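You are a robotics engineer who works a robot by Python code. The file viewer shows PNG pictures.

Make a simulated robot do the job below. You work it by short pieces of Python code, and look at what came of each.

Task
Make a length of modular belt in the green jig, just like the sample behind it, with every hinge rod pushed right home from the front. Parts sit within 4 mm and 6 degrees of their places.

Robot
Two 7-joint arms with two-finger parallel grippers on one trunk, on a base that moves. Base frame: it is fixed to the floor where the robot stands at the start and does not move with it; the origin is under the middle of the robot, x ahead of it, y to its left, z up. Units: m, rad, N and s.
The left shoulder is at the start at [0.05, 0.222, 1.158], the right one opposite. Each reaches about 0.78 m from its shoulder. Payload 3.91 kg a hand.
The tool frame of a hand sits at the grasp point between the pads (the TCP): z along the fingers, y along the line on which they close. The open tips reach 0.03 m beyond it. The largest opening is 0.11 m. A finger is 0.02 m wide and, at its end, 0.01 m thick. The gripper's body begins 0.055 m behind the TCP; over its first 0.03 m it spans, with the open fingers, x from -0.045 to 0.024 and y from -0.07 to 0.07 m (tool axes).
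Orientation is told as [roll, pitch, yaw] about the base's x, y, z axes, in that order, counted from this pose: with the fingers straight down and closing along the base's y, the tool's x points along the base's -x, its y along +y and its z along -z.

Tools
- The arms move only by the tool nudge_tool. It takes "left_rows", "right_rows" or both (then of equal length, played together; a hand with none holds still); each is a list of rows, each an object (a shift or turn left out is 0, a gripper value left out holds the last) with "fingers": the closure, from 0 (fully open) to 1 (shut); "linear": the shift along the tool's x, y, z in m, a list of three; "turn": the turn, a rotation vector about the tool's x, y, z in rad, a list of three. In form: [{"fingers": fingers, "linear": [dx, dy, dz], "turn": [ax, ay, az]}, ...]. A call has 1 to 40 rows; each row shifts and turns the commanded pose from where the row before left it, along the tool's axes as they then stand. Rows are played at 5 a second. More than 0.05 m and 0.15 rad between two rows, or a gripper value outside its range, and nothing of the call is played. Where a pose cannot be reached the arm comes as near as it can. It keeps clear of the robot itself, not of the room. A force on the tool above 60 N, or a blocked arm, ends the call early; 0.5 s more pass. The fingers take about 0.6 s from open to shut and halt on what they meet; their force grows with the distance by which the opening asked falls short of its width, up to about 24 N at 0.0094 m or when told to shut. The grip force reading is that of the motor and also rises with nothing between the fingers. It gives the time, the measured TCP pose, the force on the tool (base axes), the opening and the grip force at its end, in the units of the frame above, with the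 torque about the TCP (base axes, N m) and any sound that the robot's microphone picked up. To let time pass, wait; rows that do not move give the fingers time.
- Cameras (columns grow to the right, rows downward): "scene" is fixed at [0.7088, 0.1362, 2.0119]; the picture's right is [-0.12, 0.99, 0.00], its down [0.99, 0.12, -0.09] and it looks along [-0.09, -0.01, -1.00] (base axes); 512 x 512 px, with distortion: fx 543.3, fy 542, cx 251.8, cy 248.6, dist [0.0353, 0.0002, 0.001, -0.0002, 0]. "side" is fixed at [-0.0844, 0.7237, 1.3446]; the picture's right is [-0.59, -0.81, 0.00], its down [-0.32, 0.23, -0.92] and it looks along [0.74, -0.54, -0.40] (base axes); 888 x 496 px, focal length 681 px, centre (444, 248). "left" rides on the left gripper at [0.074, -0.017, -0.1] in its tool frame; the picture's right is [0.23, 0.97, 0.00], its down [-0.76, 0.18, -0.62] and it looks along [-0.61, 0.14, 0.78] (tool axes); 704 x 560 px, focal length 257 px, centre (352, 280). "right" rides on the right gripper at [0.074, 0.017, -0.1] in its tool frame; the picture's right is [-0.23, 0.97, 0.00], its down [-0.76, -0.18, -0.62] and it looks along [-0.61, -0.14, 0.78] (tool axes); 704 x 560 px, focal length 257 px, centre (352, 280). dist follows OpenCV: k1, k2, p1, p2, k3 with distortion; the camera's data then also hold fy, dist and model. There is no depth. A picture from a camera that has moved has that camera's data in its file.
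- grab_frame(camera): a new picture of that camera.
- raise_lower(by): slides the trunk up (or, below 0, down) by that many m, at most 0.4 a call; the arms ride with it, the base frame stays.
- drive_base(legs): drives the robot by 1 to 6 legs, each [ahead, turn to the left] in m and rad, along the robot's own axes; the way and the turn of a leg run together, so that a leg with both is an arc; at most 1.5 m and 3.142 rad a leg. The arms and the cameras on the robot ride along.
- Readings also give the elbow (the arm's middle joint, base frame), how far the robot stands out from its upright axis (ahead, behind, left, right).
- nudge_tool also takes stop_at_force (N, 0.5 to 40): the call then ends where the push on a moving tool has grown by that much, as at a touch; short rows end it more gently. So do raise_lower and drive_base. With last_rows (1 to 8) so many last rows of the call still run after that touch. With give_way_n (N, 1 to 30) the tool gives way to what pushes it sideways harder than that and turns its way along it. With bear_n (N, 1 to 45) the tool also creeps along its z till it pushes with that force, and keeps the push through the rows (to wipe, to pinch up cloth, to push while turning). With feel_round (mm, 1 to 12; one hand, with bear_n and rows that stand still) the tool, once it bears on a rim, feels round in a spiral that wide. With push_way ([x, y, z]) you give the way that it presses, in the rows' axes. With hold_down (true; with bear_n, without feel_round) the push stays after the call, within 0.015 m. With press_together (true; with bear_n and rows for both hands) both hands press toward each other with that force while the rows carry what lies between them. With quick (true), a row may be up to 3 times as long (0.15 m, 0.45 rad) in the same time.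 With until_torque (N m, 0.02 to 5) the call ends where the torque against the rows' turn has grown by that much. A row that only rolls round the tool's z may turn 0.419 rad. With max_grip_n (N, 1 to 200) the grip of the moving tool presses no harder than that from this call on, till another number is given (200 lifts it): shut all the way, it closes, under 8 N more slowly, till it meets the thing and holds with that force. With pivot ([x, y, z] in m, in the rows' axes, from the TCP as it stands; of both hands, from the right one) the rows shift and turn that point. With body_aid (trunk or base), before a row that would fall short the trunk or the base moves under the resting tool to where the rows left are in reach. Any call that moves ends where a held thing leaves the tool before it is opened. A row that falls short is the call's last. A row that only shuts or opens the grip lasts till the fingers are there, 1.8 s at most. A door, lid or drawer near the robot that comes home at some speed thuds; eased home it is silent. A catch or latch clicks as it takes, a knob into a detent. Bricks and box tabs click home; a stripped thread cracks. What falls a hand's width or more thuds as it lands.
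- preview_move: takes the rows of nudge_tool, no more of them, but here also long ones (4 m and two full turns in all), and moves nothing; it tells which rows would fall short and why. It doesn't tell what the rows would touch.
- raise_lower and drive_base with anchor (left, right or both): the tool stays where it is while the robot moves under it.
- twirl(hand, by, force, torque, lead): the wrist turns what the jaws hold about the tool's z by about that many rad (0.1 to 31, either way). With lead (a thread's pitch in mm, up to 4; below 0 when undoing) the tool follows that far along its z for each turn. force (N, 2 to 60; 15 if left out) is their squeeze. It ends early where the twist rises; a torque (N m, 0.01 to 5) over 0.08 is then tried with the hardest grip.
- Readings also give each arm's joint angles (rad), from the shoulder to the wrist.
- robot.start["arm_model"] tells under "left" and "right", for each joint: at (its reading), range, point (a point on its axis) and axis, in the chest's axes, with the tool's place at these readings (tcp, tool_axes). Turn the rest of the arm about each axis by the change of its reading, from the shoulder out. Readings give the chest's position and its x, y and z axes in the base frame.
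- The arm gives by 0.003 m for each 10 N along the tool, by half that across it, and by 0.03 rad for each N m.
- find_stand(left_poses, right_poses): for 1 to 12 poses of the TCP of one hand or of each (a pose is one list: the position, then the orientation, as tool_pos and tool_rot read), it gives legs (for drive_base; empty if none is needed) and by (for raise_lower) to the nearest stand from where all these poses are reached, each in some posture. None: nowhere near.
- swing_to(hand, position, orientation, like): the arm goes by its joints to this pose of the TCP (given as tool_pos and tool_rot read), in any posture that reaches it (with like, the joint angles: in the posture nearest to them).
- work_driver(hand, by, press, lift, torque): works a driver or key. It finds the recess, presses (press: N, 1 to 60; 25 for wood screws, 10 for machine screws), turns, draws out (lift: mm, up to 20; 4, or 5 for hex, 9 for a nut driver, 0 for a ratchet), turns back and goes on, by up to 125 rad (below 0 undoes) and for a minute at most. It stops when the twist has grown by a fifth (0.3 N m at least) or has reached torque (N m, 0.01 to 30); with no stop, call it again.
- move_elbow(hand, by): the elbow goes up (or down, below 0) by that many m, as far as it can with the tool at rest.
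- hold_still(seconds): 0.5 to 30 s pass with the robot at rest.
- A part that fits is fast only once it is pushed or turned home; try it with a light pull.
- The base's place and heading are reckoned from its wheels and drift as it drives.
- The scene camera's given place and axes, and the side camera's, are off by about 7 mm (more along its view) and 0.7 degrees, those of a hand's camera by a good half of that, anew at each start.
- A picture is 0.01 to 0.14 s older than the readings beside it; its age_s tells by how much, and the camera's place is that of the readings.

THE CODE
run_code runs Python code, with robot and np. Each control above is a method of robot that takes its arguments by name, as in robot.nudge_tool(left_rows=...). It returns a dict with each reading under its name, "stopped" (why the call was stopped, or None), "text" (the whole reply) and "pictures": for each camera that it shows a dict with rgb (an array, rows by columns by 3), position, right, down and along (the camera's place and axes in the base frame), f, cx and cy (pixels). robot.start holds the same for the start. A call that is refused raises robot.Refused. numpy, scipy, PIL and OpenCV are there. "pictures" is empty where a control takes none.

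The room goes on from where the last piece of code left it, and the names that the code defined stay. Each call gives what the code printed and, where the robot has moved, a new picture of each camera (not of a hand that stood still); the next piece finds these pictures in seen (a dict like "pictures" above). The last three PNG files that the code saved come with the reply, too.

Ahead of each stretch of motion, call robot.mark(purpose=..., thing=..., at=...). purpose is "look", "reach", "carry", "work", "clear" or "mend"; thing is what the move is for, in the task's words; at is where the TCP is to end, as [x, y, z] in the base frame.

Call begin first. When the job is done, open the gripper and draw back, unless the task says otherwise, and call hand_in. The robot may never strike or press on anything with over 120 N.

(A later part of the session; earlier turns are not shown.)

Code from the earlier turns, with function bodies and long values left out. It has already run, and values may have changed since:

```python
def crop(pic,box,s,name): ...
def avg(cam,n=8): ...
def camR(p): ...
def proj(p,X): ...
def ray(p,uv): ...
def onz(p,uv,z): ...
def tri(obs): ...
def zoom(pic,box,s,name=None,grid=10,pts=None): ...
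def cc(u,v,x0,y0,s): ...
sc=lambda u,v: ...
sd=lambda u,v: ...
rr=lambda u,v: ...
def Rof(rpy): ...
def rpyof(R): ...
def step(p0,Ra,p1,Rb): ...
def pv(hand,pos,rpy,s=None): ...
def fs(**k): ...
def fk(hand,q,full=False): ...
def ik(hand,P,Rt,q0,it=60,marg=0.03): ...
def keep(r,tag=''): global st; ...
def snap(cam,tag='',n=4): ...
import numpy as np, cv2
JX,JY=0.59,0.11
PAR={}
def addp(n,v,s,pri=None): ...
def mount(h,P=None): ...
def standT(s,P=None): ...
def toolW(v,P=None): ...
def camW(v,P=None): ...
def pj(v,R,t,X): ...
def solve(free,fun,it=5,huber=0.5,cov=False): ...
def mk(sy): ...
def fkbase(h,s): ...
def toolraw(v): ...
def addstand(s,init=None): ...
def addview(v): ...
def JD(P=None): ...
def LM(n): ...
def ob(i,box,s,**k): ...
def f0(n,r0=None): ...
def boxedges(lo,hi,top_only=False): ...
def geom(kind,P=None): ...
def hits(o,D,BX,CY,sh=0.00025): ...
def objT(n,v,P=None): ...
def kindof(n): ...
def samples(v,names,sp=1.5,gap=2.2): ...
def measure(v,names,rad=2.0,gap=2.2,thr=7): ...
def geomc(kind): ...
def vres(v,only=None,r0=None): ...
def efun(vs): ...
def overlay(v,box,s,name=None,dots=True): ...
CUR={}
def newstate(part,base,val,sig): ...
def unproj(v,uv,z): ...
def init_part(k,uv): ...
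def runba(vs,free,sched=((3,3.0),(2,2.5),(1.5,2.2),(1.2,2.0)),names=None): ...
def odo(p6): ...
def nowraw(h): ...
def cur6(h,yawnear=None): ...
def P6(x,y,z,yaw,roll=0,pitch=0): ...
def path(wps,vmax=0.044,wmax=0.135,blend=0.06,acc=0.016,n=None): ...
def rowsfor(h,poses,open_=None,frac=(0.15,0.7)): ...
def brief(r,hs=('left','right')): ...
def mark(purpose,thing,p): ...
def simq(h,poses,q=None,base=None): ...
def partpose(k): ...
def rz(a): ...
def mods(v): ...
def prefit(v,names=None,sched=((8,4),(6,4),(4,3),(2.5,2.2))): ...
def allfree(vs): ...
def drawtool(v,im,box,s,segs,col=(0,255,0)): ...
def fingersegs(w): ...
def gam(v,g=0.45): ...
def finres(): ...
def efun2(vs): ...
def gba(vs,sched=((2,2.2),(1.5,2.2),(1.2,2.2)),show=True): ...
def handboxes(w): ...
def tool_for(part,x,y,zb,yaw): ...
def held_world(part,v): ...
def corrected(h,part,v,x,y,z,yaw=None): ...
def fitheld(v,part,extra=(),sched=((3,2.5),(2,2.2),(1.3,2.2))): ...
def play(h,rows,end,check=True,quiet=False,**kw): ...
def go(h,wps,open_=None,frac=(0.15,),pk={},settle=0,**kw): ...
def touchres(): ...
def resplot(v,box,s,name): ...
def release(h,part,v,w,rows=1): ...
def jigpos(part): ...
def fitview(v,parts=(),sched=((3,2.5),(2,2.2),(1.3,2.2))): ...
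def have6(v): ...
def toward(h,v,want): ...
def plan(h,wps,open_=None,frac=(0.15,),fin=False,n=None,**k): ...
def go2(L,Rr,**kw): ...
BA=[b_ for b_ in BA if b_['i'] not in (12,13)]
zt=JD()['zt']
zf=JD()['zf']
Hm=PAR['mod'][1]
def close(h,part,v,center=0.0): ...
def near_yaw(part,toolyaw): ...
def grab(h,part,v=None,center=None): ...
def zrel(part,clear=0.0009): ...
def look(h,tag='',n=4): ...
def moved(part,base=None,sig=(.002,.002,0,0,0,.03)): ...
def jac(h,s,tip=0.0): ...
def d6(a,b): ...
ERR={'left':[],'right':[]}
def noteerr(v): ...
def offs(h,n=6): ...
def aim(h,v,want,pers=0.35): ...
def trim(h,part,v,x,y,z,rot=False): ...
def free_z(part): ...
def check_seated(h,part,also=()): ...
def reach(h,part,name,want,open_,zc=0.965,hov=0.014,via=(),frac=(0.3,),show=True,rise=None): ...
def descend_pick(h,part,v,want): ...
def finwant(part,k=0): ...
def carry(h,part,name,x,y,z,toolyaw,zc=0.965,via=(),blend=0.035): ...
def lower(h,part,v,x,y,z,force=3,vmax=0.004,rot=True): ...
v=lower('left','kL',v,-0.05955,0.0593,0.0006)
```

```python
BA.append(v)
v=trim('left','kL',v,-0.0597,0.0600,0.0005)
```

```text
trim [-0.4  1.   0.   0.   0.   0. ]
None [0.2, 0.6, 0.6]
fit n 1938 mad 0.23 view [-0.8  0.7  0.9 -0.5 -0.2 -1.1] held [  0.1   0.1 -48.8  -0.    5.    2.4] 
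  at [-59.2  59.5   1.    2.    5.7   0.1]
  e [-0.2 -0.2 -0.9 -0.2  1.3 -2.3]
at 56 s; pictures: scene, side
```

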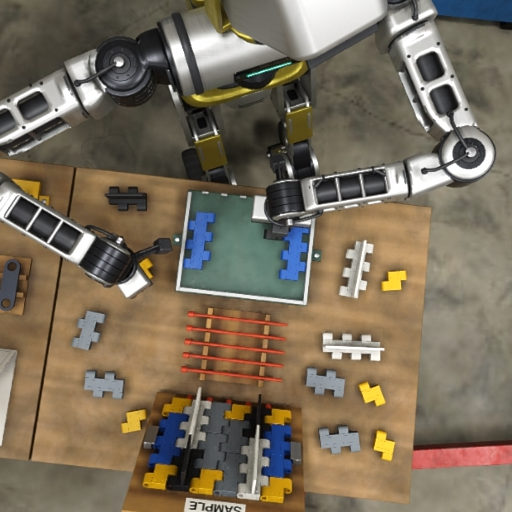

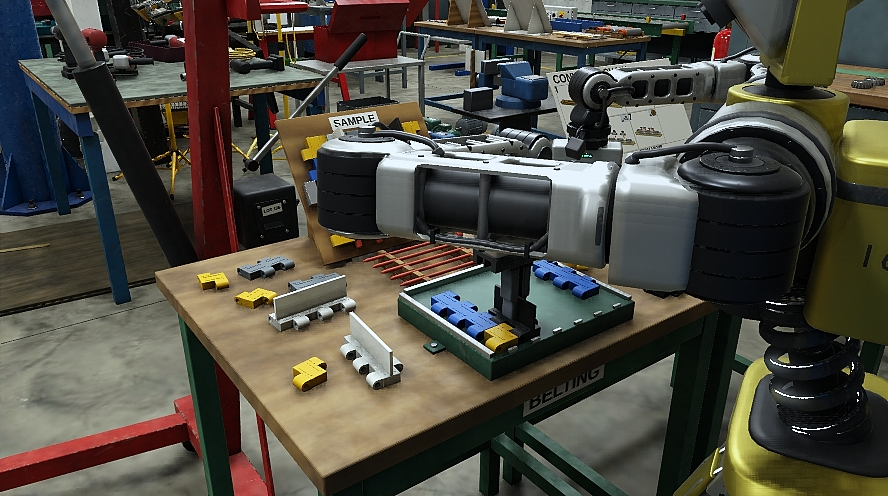

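```python
mark('clear','black flight module',cur6('left')+[0,0,0.045,0,0,0])
release('left','kL',v,0.018)
v=check_seated('left','kL',['yA','bA']); BA.append(v)
DEPTH=0.0042
def topwant(part,sgn,k=0):
    c,a=partpose(part); return P6(*c,zt+Hm+0.03-DEPTH,a+sgn*np.pi/2+k*np.pi)
c0=cur6('left')
v=reach('left','yB','yellow module',topwant('yB',-1),0.051,zc=0.995,frac=(0.35,))
```

```text
t 56.7 stop=None
 left W[0.5308 0.1683 0.9279] rpy[ 0.003  0.001 -0.001] F[-0.1, 0.2, 0.0] T[0.01, 0.03, 0.01] open 0.0184 grip 0.0 q[ 1.55  0.16 -1.7   1.89  1.51 -1.45  1.31] elbow[0.43 0.44 1.16] 
   left joints allow a turn about the tool's z of: [4.189, -1.745]
fit n 2122 mad 0.26 view [-0.7  0.7  0.8 -0.4 -0.4 -1.2]
   kL [-58.99  59.27   0.     0.     0.     0.29] sd [0.05 0.04 0.   0.   0.   1.08] n 380
fit n 2034 mad 0.23 view [-0.8  0.7  0.8 -0.4 -0.2 -1.2]
   kL [-59.3   59.27  -0.16  -0.1    0.98   0.38] sd [0.13 0.08 0.28 2.   3.59 1.21] n 369
fit n 2026 mad 0.22 view [-0.9  0.7  0.8 -0.4 -0.8 -1.1]
   kL [-59.19  59.26   0.     0.     0.     0.35] sd [0.05 0.05 0.   0.   0.   1.2 ] n 375
   yA [-79.34  99.49   0.     0.     0.     0.29] sd [0.05 0.07 0.   0.   0.   2.89] n 130
   bA [ 0.32 99.5   0.    0.    0.    0.49] sd [0.1  0.13 0.   0.   0.   3.87] n 64
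t 60.8 stop=None
 left W[0.6253 0.4276 0.9   ] rpy[ 0.002  0.004 -1.4  ] F[0.4, -0.1, -0.2] T[-0.04, -0.02, 0.0] open 0.0515 grip 0.1 q[ 1.46  0.57 -1.63  1.42  1.49 -1.44 -0.96] elbow[0.35 0.53 1.13] 
   left joints allow a turn about the tool's z of: [1.92, -4.014]
   err [-0.3 -0.2 -2.4]
fit n 825 mad 0.20 view [-0.4  0.9  0.5 -0.3 -0.4 -1.7]
   yB [ 35.55 318.1    0.     0.     0.    10.2 ] sd [0.07 0.09 0.   0.   0.   2.23] n 254
  e [-0.5  1.3 -1.4  3.5 -2.  -3.5]
at 61 s; pictures: scene, left, side, a.png
```

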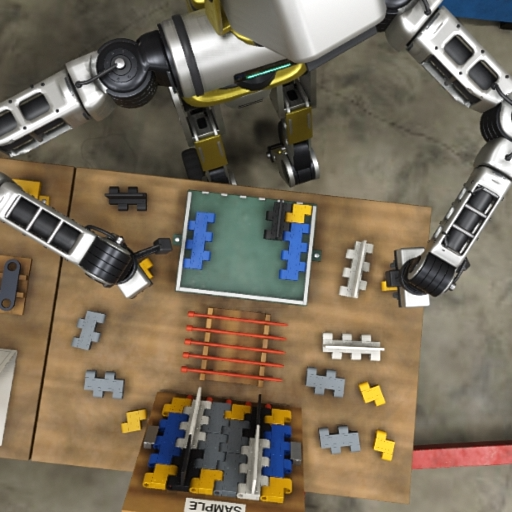

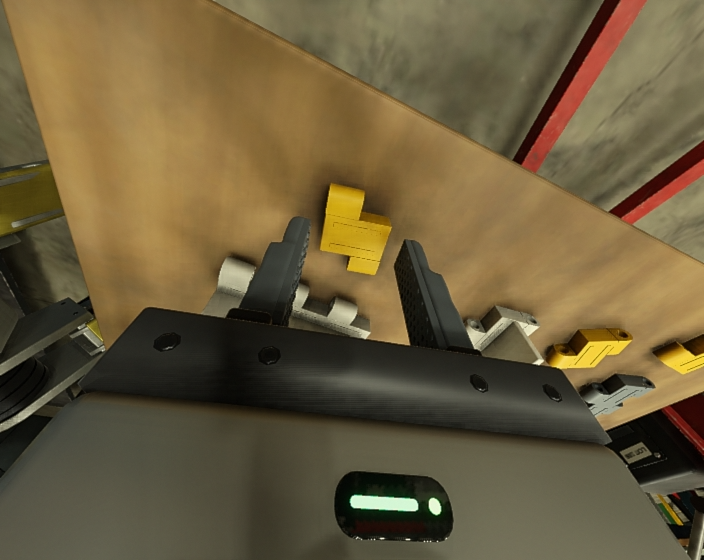

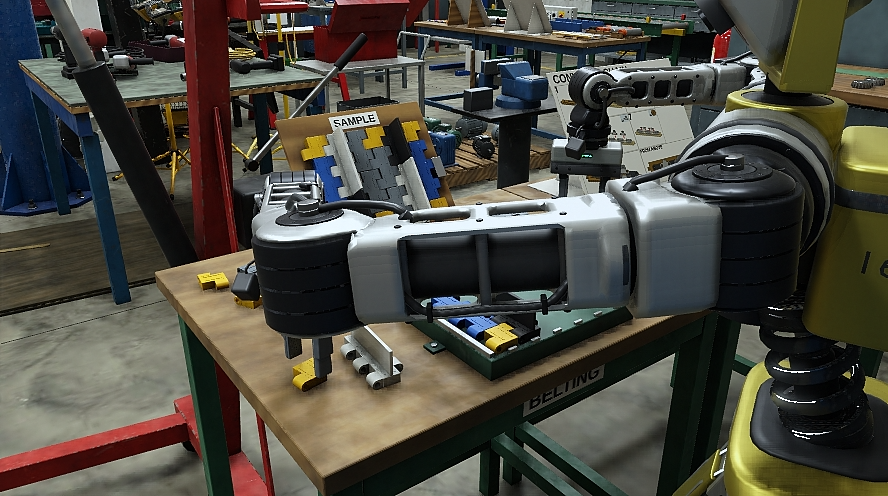

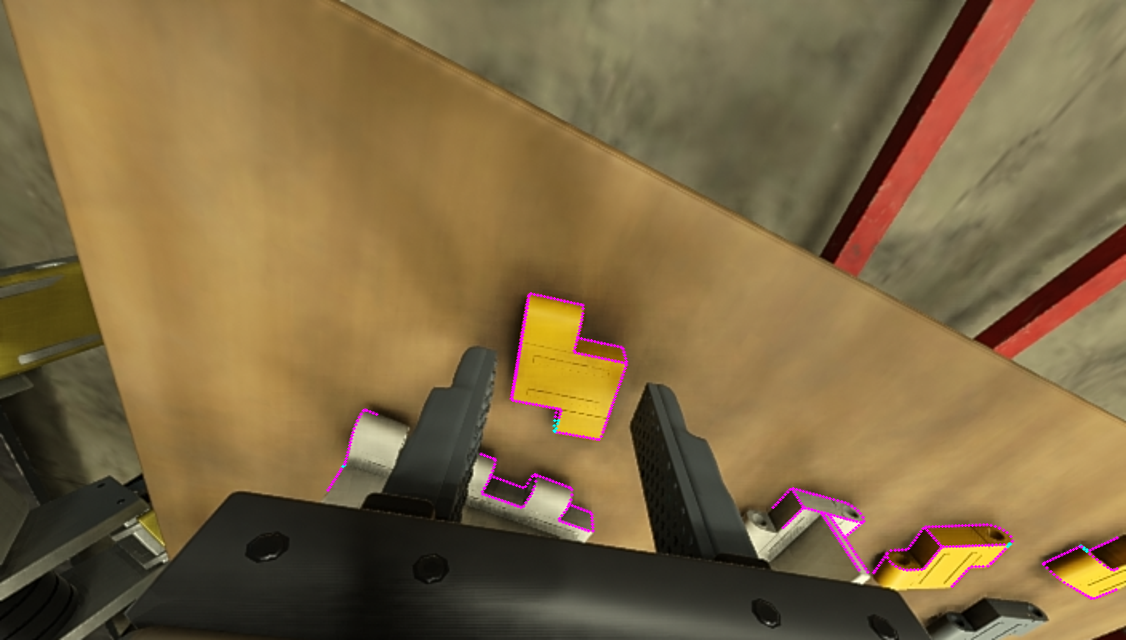

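```python
v=descend_pick('left','yB',v,topwant('yB',-1))
close('left','yB',v)
v=carry('left','yB','yellow module',0.0802,0.1001,0.0165,-np.pi/2,zc=0.97); overlay(v,(100,60,560,340),3.2,'a.png')
```

```text
corr [  0.5  -0.5 -12.7  -1.3  -1.6   9.2]
t 62.0 stop=None
 left W[0.6261 0.4264 0.888 ] rpy[ 0.002  0.003 -1.393] F[0.5, 0.2, -0.9] T[-0.02, 0.01, 0.0] open 0.0515 grip 0.1 q[ 1.44  0.56 -1.63  1.41  1.48 -1.42 -0.96] elbow[0.35 0.53 1.12] 
   left joints allow a turn about the tool's z of: [1.92, -4.014]
   err [ 0.  -0.9 -1.8]
fit n 725 mad 0.23 view [ 0.5  0.9 -0.4 -0.  -0.2 -0.3]
   yB [ 35.48 318.     0.     0.     0.    10.2 ] sd [0.08 0.09 0.   0.   0.   2.09] n 275
tool-want [ 0.8 -0.6 -0.3  2.6  2.9 -0.4] e [ 0.2  0.2 -1.6  5.1 -3.  -3.9]
t 62.9 stop=None
 left W[0.6262 0.4263 0.8885] rpy[-0.006  0.004 -1.391] F[0.3, 0.1, 0.7] T[0.02, 0.03, -0.01] open 0.0380 grip 24.2 q[ 1.44  0.55 -1.63  1.4   1.48 -1.43 -0.96] elbow[0.35 0.53 1.12] 
   left joints allow a turn about the tool's z of: [1.92, -4.014]
held [  -0.5    0.   -38.9   -2.9    2.6 1570.8]
t 65.8 stop=None
 left W[0.669  0.209  0.9342] rpy[-0.001  0.005 -1.57 ] F[-0.3, -0.2, -0.6] T[0.01, 0.01, 0.0] open 0.0380 grip 23.8 q[ 1.52  0.02 -1.61  1.25  1.53 -1.52 -0.76] elbow[0.45 0.41 1.14] 
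   left joints allow a turn about the tool's z of: [2.094, -3.84]
   err [-1.5 -0.2 -1.9]
fit n 2668 mad 0.23 view [ 0.1 -0.1 -0.1  0.5  0.3 -0.3] held [  -0.6   -0.   -38.5   -6.4    2.5 1567.1] 
  at [78.9 99.5 16.2 -1.3  3.9 -3.2]
  e [-1.5 -0.4 -2.1  2.2  4.   0.5]
at 66 s; pictures: scene, left, side, a.png
```

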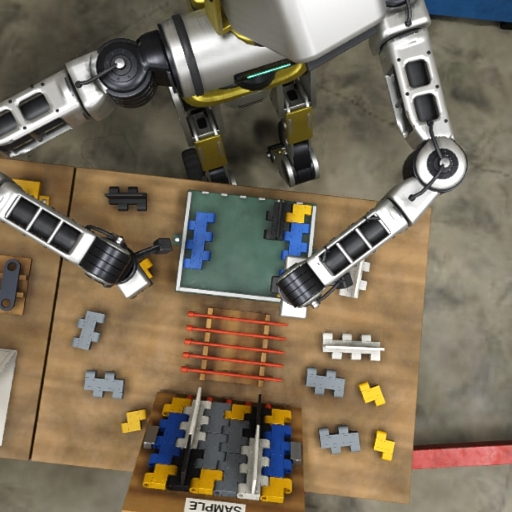

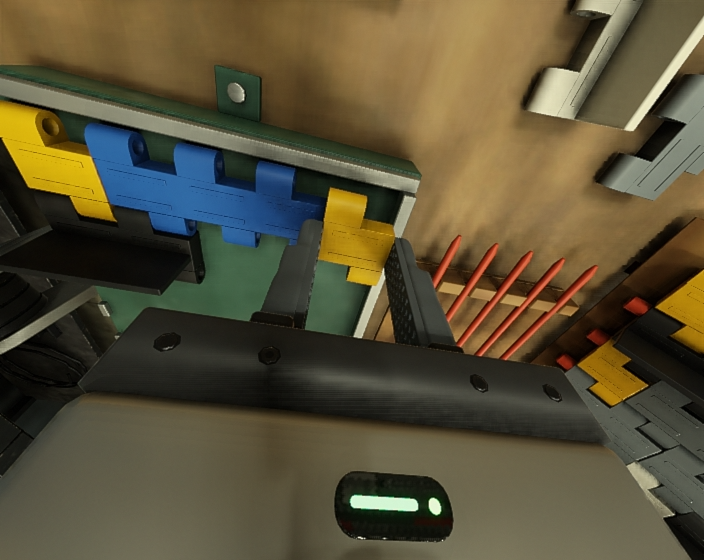

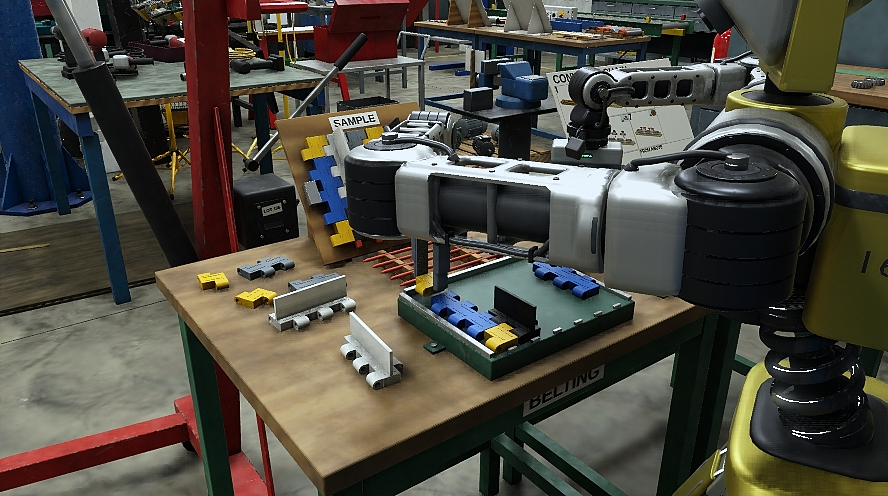

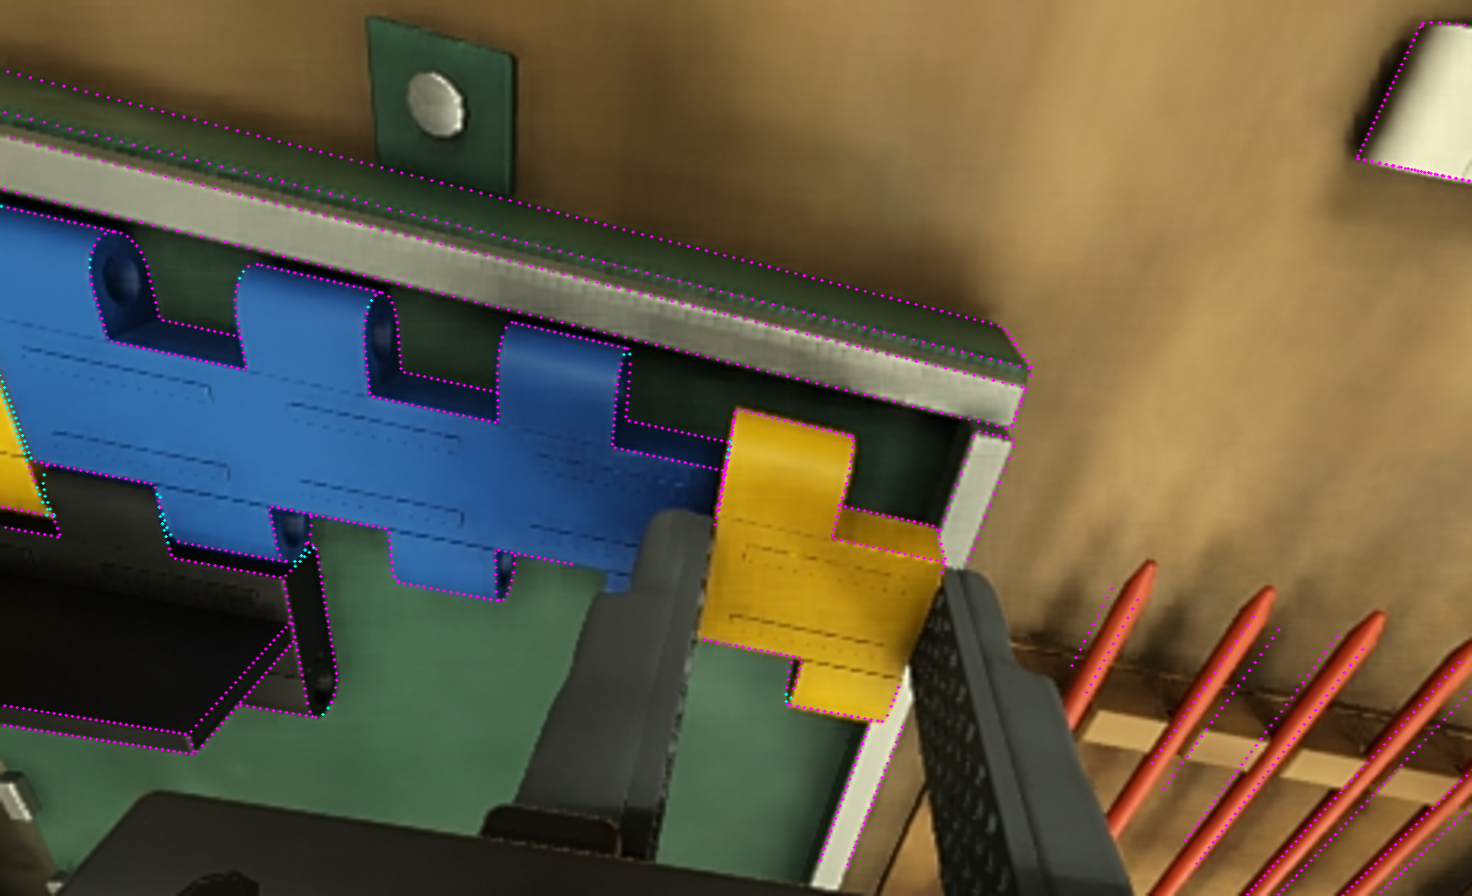

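```python
def zrel(part,clear=0.0012): return 0.0144+clear+0.03+PAR[CUR[part]][2]
BA.append(v); print(zrel('yB'))
v=lower('left','yB',v,0.0803,0.1001,zrel('yB'),vmax=0.003); overlay(v,(230,130,480,320),5,'a.png')
```

```text
0.0071039048097076216
corr [ 0.8  0.1 -9.5  0.   0.   0. ]
t 67.2 stop=stopped in row 4 (left hand): the force on the tool changed by as much as was asked; the commanded pose now lies on the row's line, as far along as the tool got
 left W[0.6718 0.2089 0.9299] rpy[-0.002  0.004 -1.568] F[-0.5, 0.3, 0.7] T[0.01, 0.01, -0.01] open 0.0380 grip 24.5 q[ 1.51  0.01 -1.62  1.24  1.52 -1.51 -0.77] elbow[0.45 0.41 1.14] 
   left joints allow a turn about the tool's z of: [2.094, -3.84] stopped in row 4 (left hand): the force on the tool changed by as much as was asked; the commanded pose now lies on the row's line, as far along as the tool got
   err [ 0.5 -0.3  0. ]
fit n 2539 mad 0.23 view [-0.4  0.  -1.2  0.7 -0.6 -1.4] held [  -0.6   -0.1  -38.5   -6.5    2.5 1568.3] 
  at [ 80.9 100.4  11.5  -2.    3.4  -1.3]
at 67 s; pictures: scene, left, side, a.png
```

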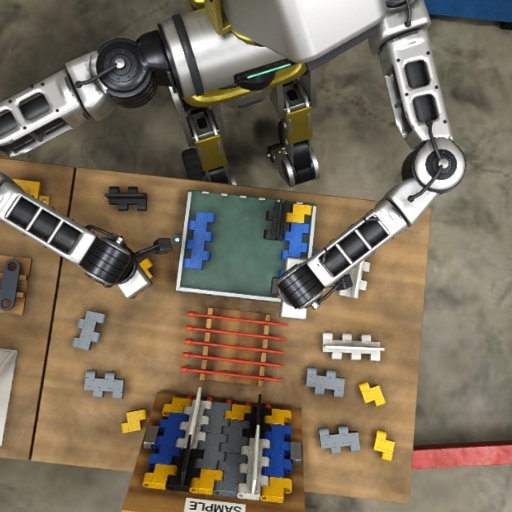

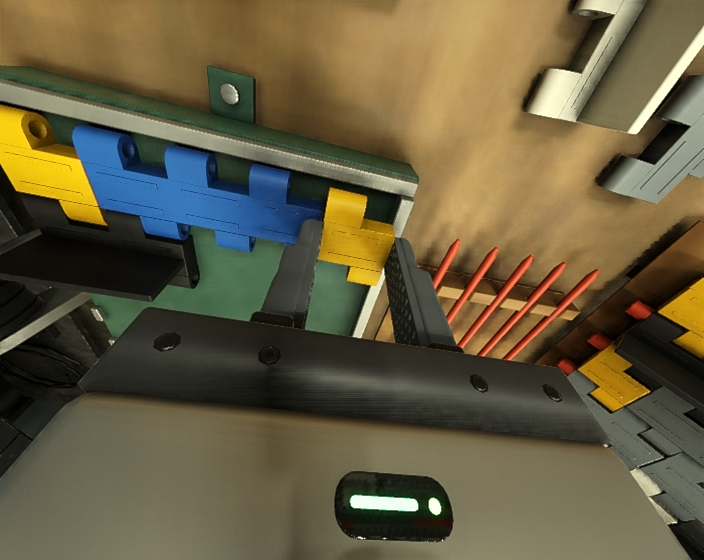

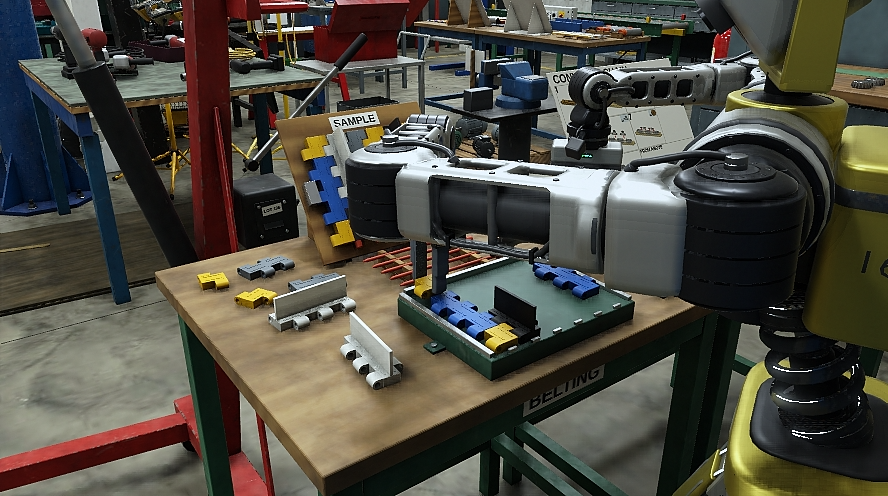

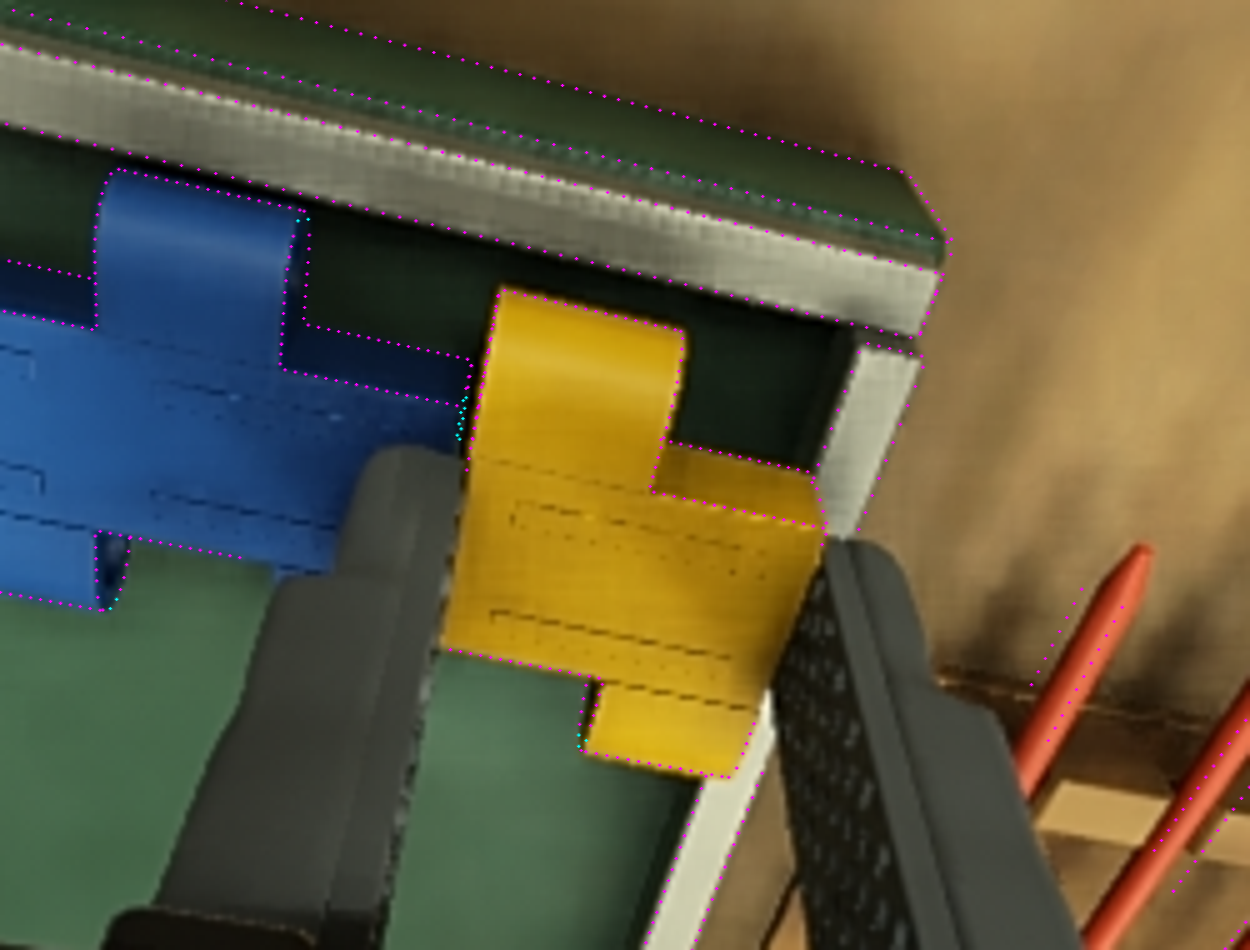

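```python
c0=cur6('left'); print(held_world('yB',v)*1000, zrel('yB'))
ps=[c0+[-0.0011,-0.0002,0.0002,0,0,0],c0+[-0.0011,-0.0002,-0.0002,0,0,0],c0+[-0.0011,-0.0002,-0.002,0,0,0],c0+[-0.0011,-0.0002,-0.0038,0,0,0]]
rows,end=rowsfor('left',ps); r=play('left',rows,end,stop_at_force=3)
v=look('left','low yB 2'); fitheld(v,'yB',extra=['bA']); print(jigpos('bA'),(d6(v['cmd'],have6(v))*1000).round(1))
```

```text
[ 80.8539 100.3903  11.5193  -1.9648   3.4122  -1.3385] 0.007103728660580656
t 68.3 stop=None
 left W[0.669  0.2086 0.9257] rpy[-0.001  0.005 -1.571] F[0.2, 0.3, -0.5] T[0.03, 0.0, 0.01] open 0.0380 grip 24.2 q[ 1.5   0.02 -1.62  1.24  1.52 -1.51 -0.76] elbow[0.45 0.41 1.14] 
   left joints allow a turn about the tool's z of: [2.094, -3.84]
   err [-1.2 -0.5 -0.4]
fit n 2477 mad 0.25 view [ 0.2  0.2 -0.4  0.6  0.7  1.1] held [  -0.6    0.1  -38.5   -6.4    2.5 1566.7] 
  at [ 79.8 100.1   7.6  -1.2   4.1  -2.8]
[-0.41 99.64  0.    0.    0.    0.3 ] [-0.4  0.2 -0.8  2.3  4.2  1.2]
at 68 s; pictures: scene, left, side
```

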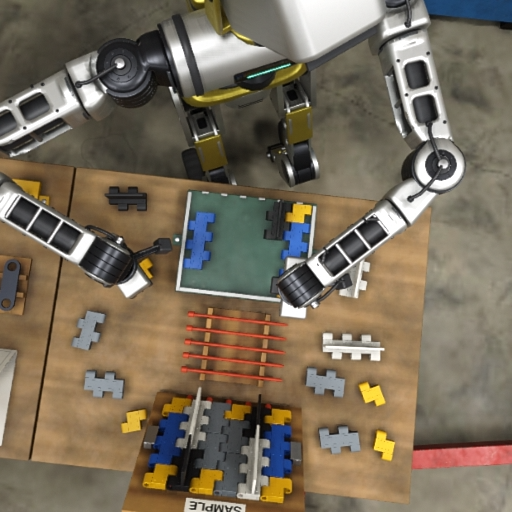

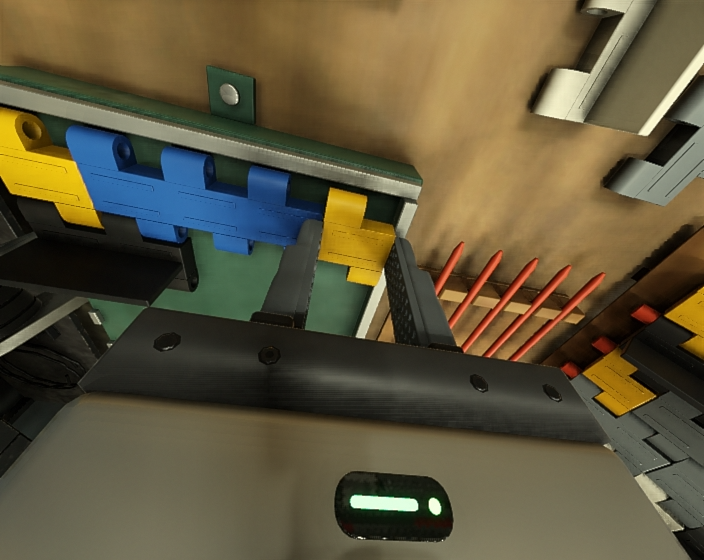

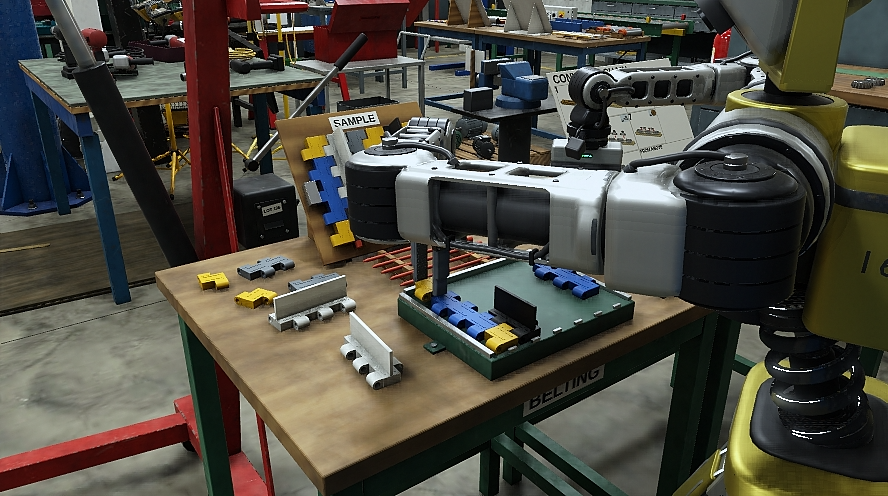

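```python
def renew(parts):
    for p in parts: moved(p)
mark('clear','yellow module',cur6('left')+[0,0,0.04,0,0,0])
PAR[CUR['bA']][[0,1,5]]=[JX+0.00033,JY+0.09945,np.radians(0.52)]
release('left','yB',v,0.046); renew(['bA','yA','kL'])
v=check_seated('left','yB',['bA','yA','kL']); BA.append(v)
v=reach('left','wA','white flight module',finwant('wA'),0.024,hov=0.036,zc=0.975)
```

```text
t 68.9 stop=None
 left W[0.669  0.2086 0.9257] rpy[-0.001  0.005 -1.571] F[0.2, -0.2, -0.4] T[0.04, 0.0, 0.02] open 0.0463 grip 0.1 q[ 1.5   0.02 -1.62  1.24  1.52 -1.5  -0.76] elbow[0.45 0.41 1.14] 
   left joints allow a turn about the tool's z of: [2.094, -3.84]
fit n 2397 mad 0.31 view [ 0.7  0.2 -0.8 -0.3  1.   1.4]
   yB [ 80.13 100.35   0.     0.     0.    -0.22] sd [0.06 0.04 0.   0.   0.   2.37] n 172
fit n 2308 mad 0.28 view [ 0.6  0.2 -0.8 -0.2  0.9  1.6]
   yB [ 80.02 100.46   0.48  -0.51   0.29  -0.29] sd [0.11 0.23 0.37 5.83 6.63 3.27] n 149
fit n 2478 mad 0.22 view [ 0.4  0.1 -0.9  1.5  0.3  1.3]
   yB [ 79.88 100.34   0.     0.     0.    -0.22] sd [0.07 0.05 0.   0.   0.   2.45] n 181
   bA [-0.2  99.63  0.    0.    0.    0.35] sd [0.07 0.03 0.   0.   0.   0.63] n 630
   yA [-79.02  99.35   0.     0.     0.     0.33] sd [0.09 0.05 0.   0.   0.   2.34] n 229
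   kL [-58.9   59.22   0.     0.     0.     0.97] sd [0.09 0.06 0.   0.   0.   1.29] n 265
t 72.8 stop=None
 left W[0.609  0.3482 0.9343] rpy[ 0.004  0.004 -0.088] F[0.0, 0.0, -0.6] T[0.0, -0.01, 0.0] open 0.0240 grip 0.0 q[ 1.49  0.49 -1.59  1.61  1.5  -1.52  0.61] elbow[0.37 0.52 1.14] 
   left joints allow a turn about the tool's z of: [3.491, -2.443]
   err [-2.   1.4 -0.3]
fit n 1701 mad 0.18 view [ 0.5 -0.8 -0.5 -1.6 -1.6 -0.9]
   wA [ 21.05 236.61   0.     0.     0.    -4.98] sd [0.06 0.06 0.   0.   0.   0.81] n 598
  e [-1.4  0.7 -0.7  1.9  1.9 -1.2]
at 73 s; pictures: scene, left, side, a.png
```

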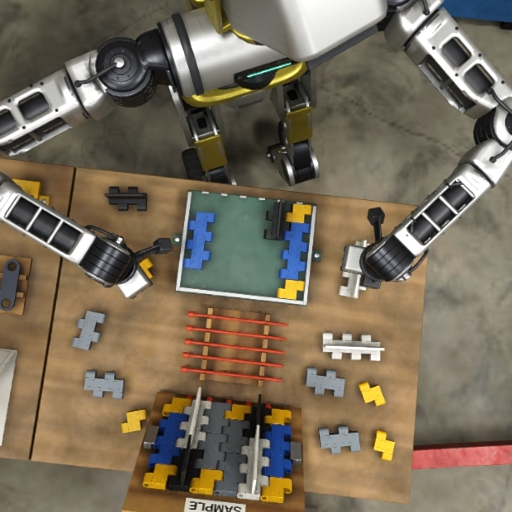

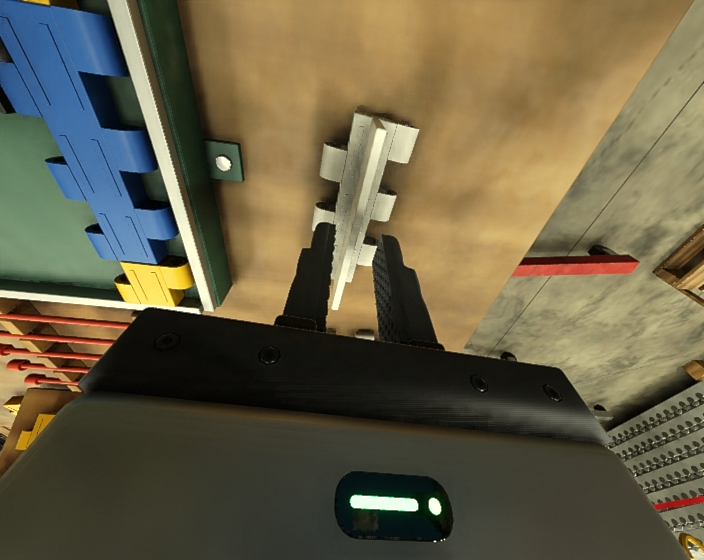

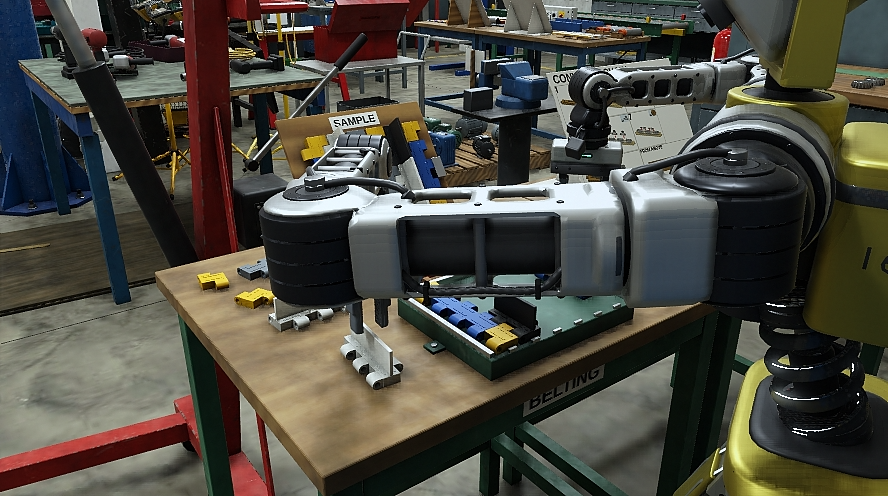

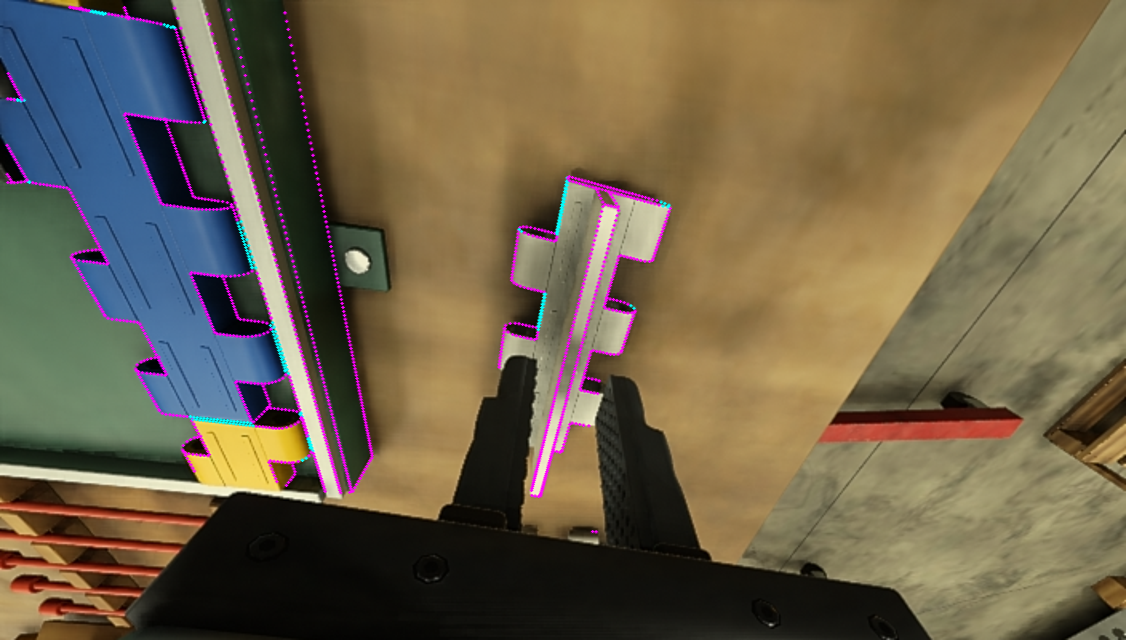

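```python
BA.append(v)
v=descend_pick('left','wA',v,finwant('wA'))
close('left','wA',v)
v=carry('left','wA','white flight module',0.0435,0.0595,0.0175,0.0,zc=0.98,via=[P6(0.636,0.25,0.98,0)],blend=0.03); overlay(v,(130,0,560,340),3.2,'a.png')
```

```text
corr [  1.   -0.6 -34.8  -0.9  -1.    1.7]
t 74.9 stop=None
 left W[0.6116 0.3454 0.8994] rpy[ 0.004  0.002 -0.088] F[0.6, 0.0, -0.6] T[0.01, -0.01, 0.01] open 0.0240 grip 0.0 q[ 1.43  0.47 -1.62  1.57  1.44 -1.46  0.6 ] elbow[0.37 0.52 1.12] 
   left joints allow a turn about the tool's z of: [3.491, -2.443]
   err [-0.3 -0.8 -0.4]
fit n 1282 mad 0.19 view [ 0.  -0.1 -0.7 -1.9 -1.2 -0.2]
   wA [ 21.   236.76   0.     0.     0.    -4.95] sd [0.07 0.07 0.   0.   0.   0.86] n 589
tool-want [ 1.3 -0.3  0.8  1.1  0.4 -1.8] e [ 0.4  0.1 -0.4  2.1  1.2 -3. ]
t 75.4 stop=None
 left W[0.6116 0.3455 0.8992] rpy[ 0.004  0.002 -0.088] F[0.5, -0.7, 0.2] T[0.0, 0.0, 0.02] open 0.0044 grip 24.4 q[ 1.43  0.47 -1.62  1.57  1.44 -1.46  0.6 ] elbow[0.37 0.52 1.12] 
   left joints allow a turn about the tool's z of: [3.491, -2.443]
held [ -1.4   0.  -50.1  -1.1  -0.4   0. ]
t 78.1 stop=None
 left W[0.6345 0.1692 0.9472] rpy[ 0.002  0.003 -0.004] F[-1.4, -0.3, -1.4] T[-0.01, 0.0, -0.02] open 0.0044 grip 23.8 q[ 1.54 -0.   -1.6   1.41  1.55 -1.54  0.98] elbow[0.45 0.4  1.15] 
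   left joints allow a turn about the tool's z of: [3.84, -2.094]
   err [-0.9  0.  -0.9]
fit n 2154 mad 0.24 view [ 0.5 -0.6 -0.3 -0.3 -0.9 -0.7] held [ -1.3   0.2 -49.8   0.6   4.7   3.6] 
  at [43.6 59.3 17.8  2.3  6.6 -0.8]
  e [-0.4 -0.1 -1.3  0.6  1.6 -4.5]
at 78 s; pictures: scene, left, side, a.png
```

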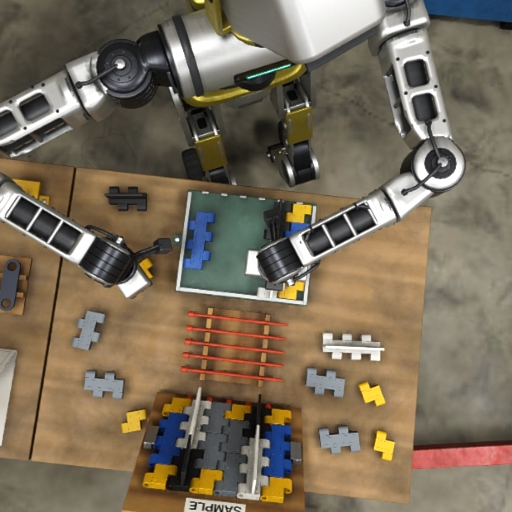

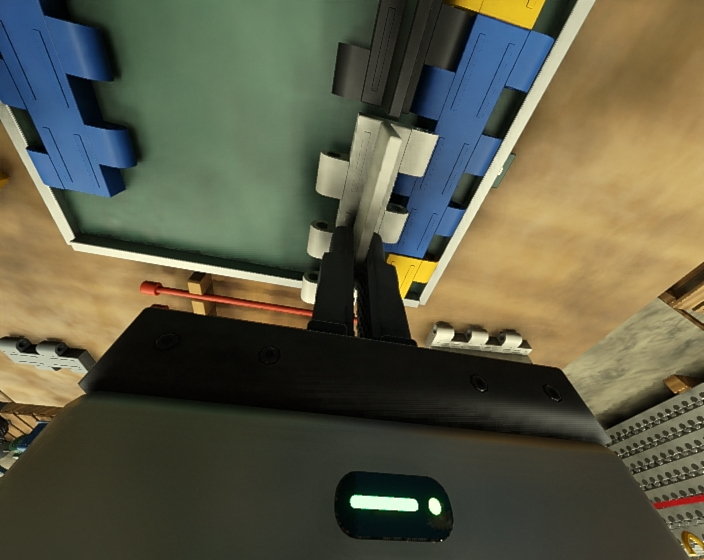

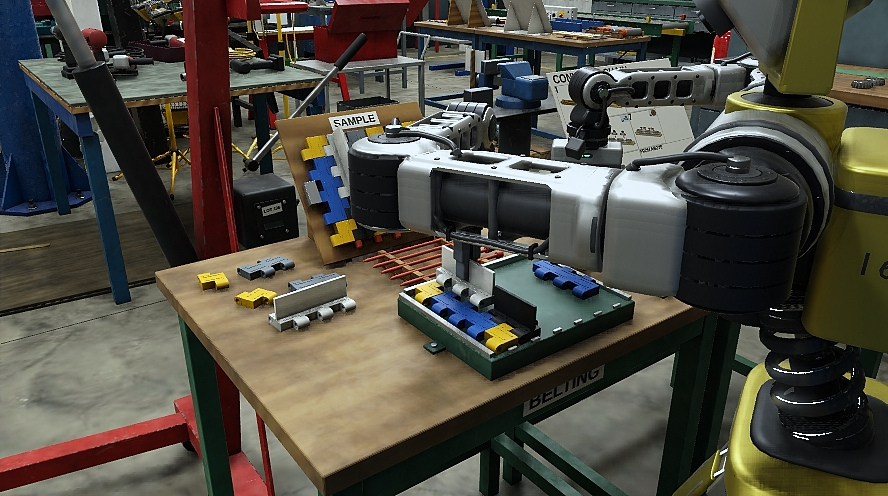

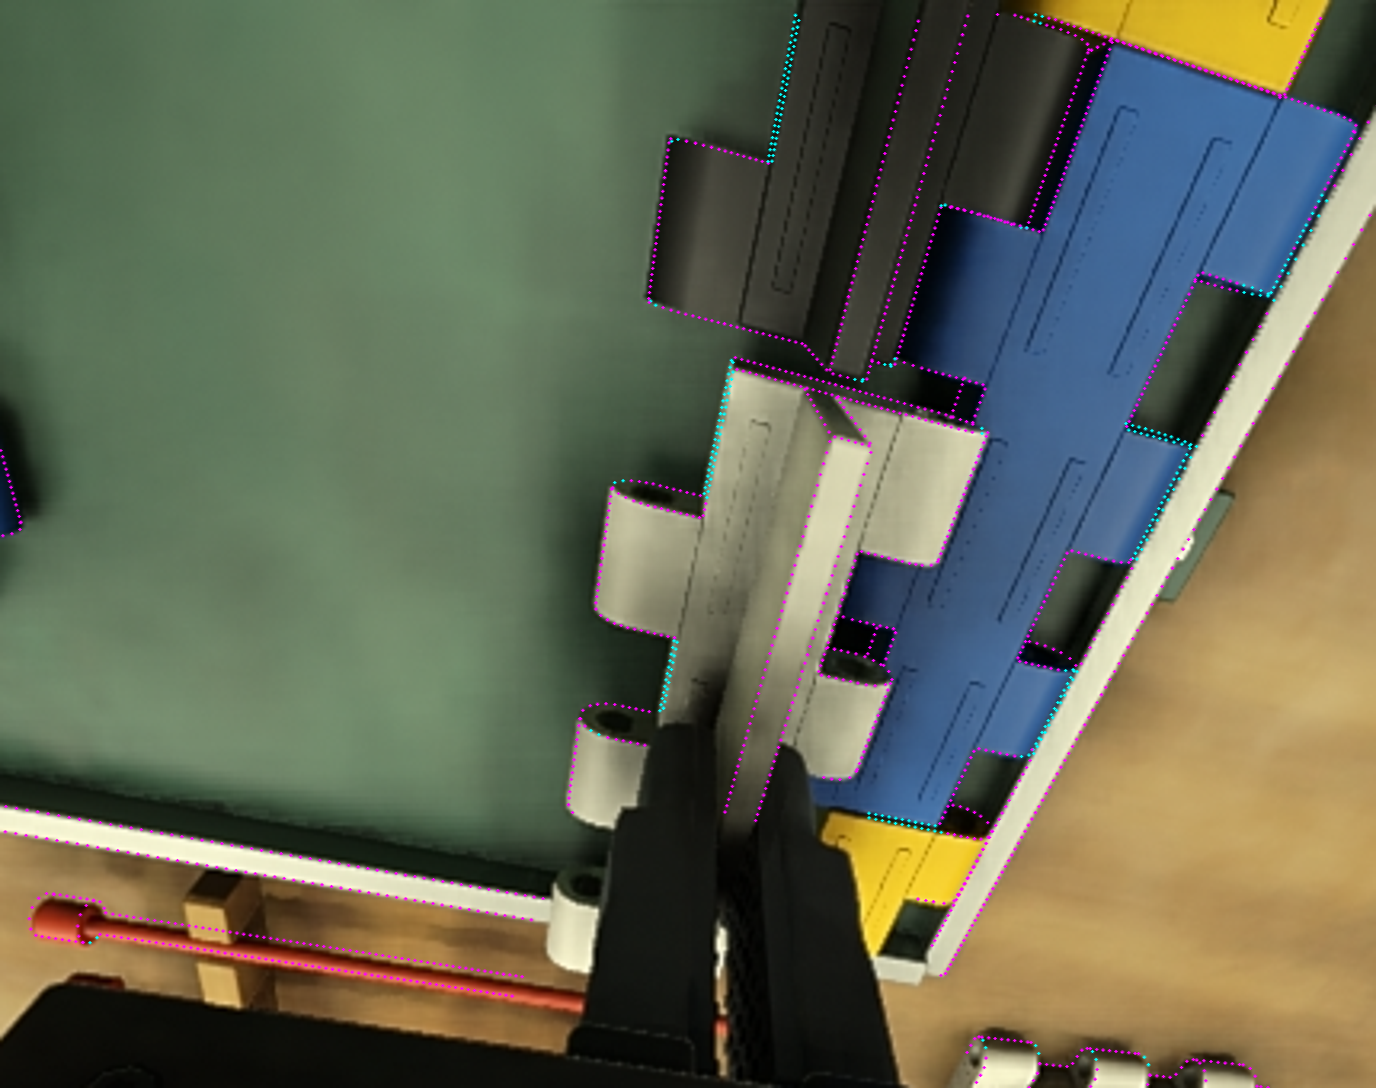

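```python
BA.append(v)
c0=cur6('left'); ps=[c0+[-0.0018,0.0001,-0.001,0,0,0],c0+[-0.0034,0.0002,-0.0018,0,0,0],c0+[-0.0042,0.0002,-0.002,0,0,0]]
rows,end=rowsfor('left',ps); r=play('left',rows,end,stop_at_force=3)
renew(['kL','yA','bA']); v=look('left','push kL'); fitheld(v,'wA',extra=['kL','bA','yA']); print([jigpos(k) for k in('kL','bA','yA')],(noteerr(v)*1000).round(1))
```

```text
t 79.1 stop=None
 left W[0.631  0.1703 0.9447] rpy[ 0.002  0.003 -0.004] F[0.3, 0.8, -0.6] T[0.02, -0.02, 0.04] open 0.0044 grip 24.2 q[ 1.54  0.01 -1.6   1.43  1.54 -1.54  0.99] elbow[0.45 0.4  1.15] 
   left joints allow a turn about the tool's z of: [3.84, -1.92]
   err [-0.2  1.  -1.4]
fit n 2082 mad 0.17 view [-0.4 -0.9  0.1  0.5 -0.9 -0.2] held [ -1.3   0.2 -49.7   0.8   4.8   3.7] 
  at [39.8 59.8 16.3  3.3  6.9  0. ]
[array([-59.21,  58.81,   0.  ,   0.  ,   0.  ,   0.43]), array([-0.46, 99.41,  0.  ,  0.  ,  0.  ,  0.02]), array([-79.46,  99.33,   0.  ,   0.  ,   0.  ,   0.45])] [ 0.   0.1 -0.8  1.4  1.8 -3.7]
at 79 s; pictures: scene, left, side
```

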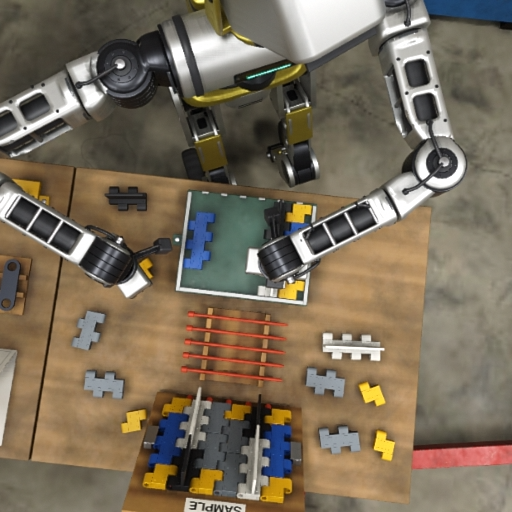

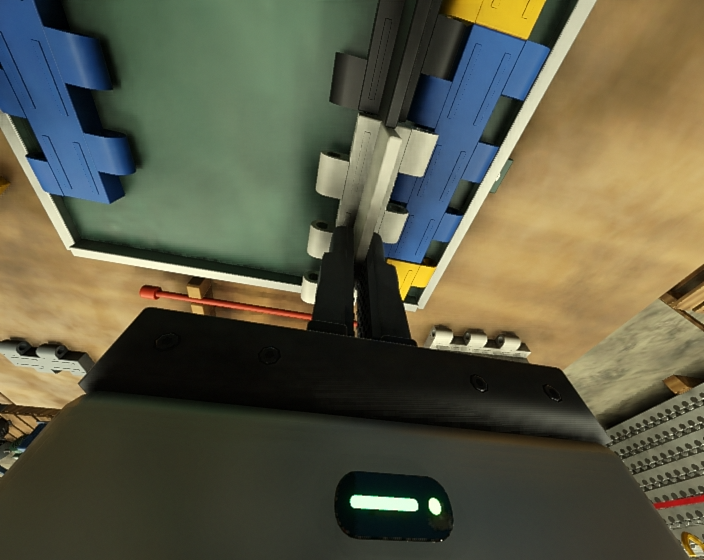

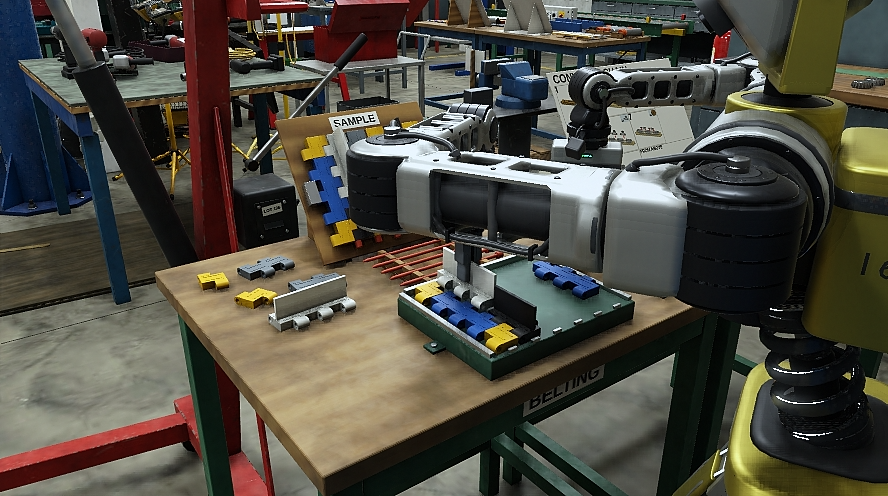

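```python
BA.append(v)
v=lower('left','wA',v,0.0395,0.0595,0.0007); renew(['kL','yA','bA','yB']); v['objs']=['J']+list(CUR.values()); fitheld(v,'wA',extra=['kL','bA','yA','yB']); print([jigpos(k) for k in('kL','bA','yA','yB')]); overlay(v,(250,0,560,330),4,'a.png')
```

```text
corr [ -0.   -0.3 -15.4   0.    0.    0. ]
t 80.4 stop=None
 left W[0.6302 0.1698 0.9305] rpy[ 0.003  0.003 -0.004] F[0.6, 0.0, -1.7] T[-0.04, -0.02, -0.03] open 0.0044 grip 23.5 q[ 1.51  0.01 -1.62  1.42  1.52 -1.52  0.99] elbow[0.45 0.4  1.14] 
   left joints allow a turn about the tool's z of: [3.84, -1.92]
   err [-1.   0.7 -0.2]
fit n 1903 mad 0.24 view [-0.1  0.8  0.7  1.3 -0.5  0.6] held [ -1.2   0.2 -49.8   0.4   2.3   1.5] 
  at [39.5 60.2  1.3  4.2  4.6 -1.2]
  e [-0.3  0.7 -0.3  2.8  1.9 -2.7]
fit n 1874 mad 0.16 view [-0.1  0.8  0.7  1.5  0.2  0.8] held [ -1.2   0.2 -49.8   0.5   1.9   1.5] 
  at [39.5 60.2  1.4  4.6  4.9 -1. ]
[array([-60.2 ,  58.52,   0.  ,   0.  ,   0.  ,   0.26]), array([-0.35, 99.81,  0.  ,  0.  ,  0.  , -0.09]), array([-79.54,  99.31,   0.  ,   0.  ,   0.  ,   0.29]), array([ 80.06, 100.21,   0.  ,   0.  ,   0.  ,  -0.03])]
at 80 s; pictures: scene, left, side, a.png
```

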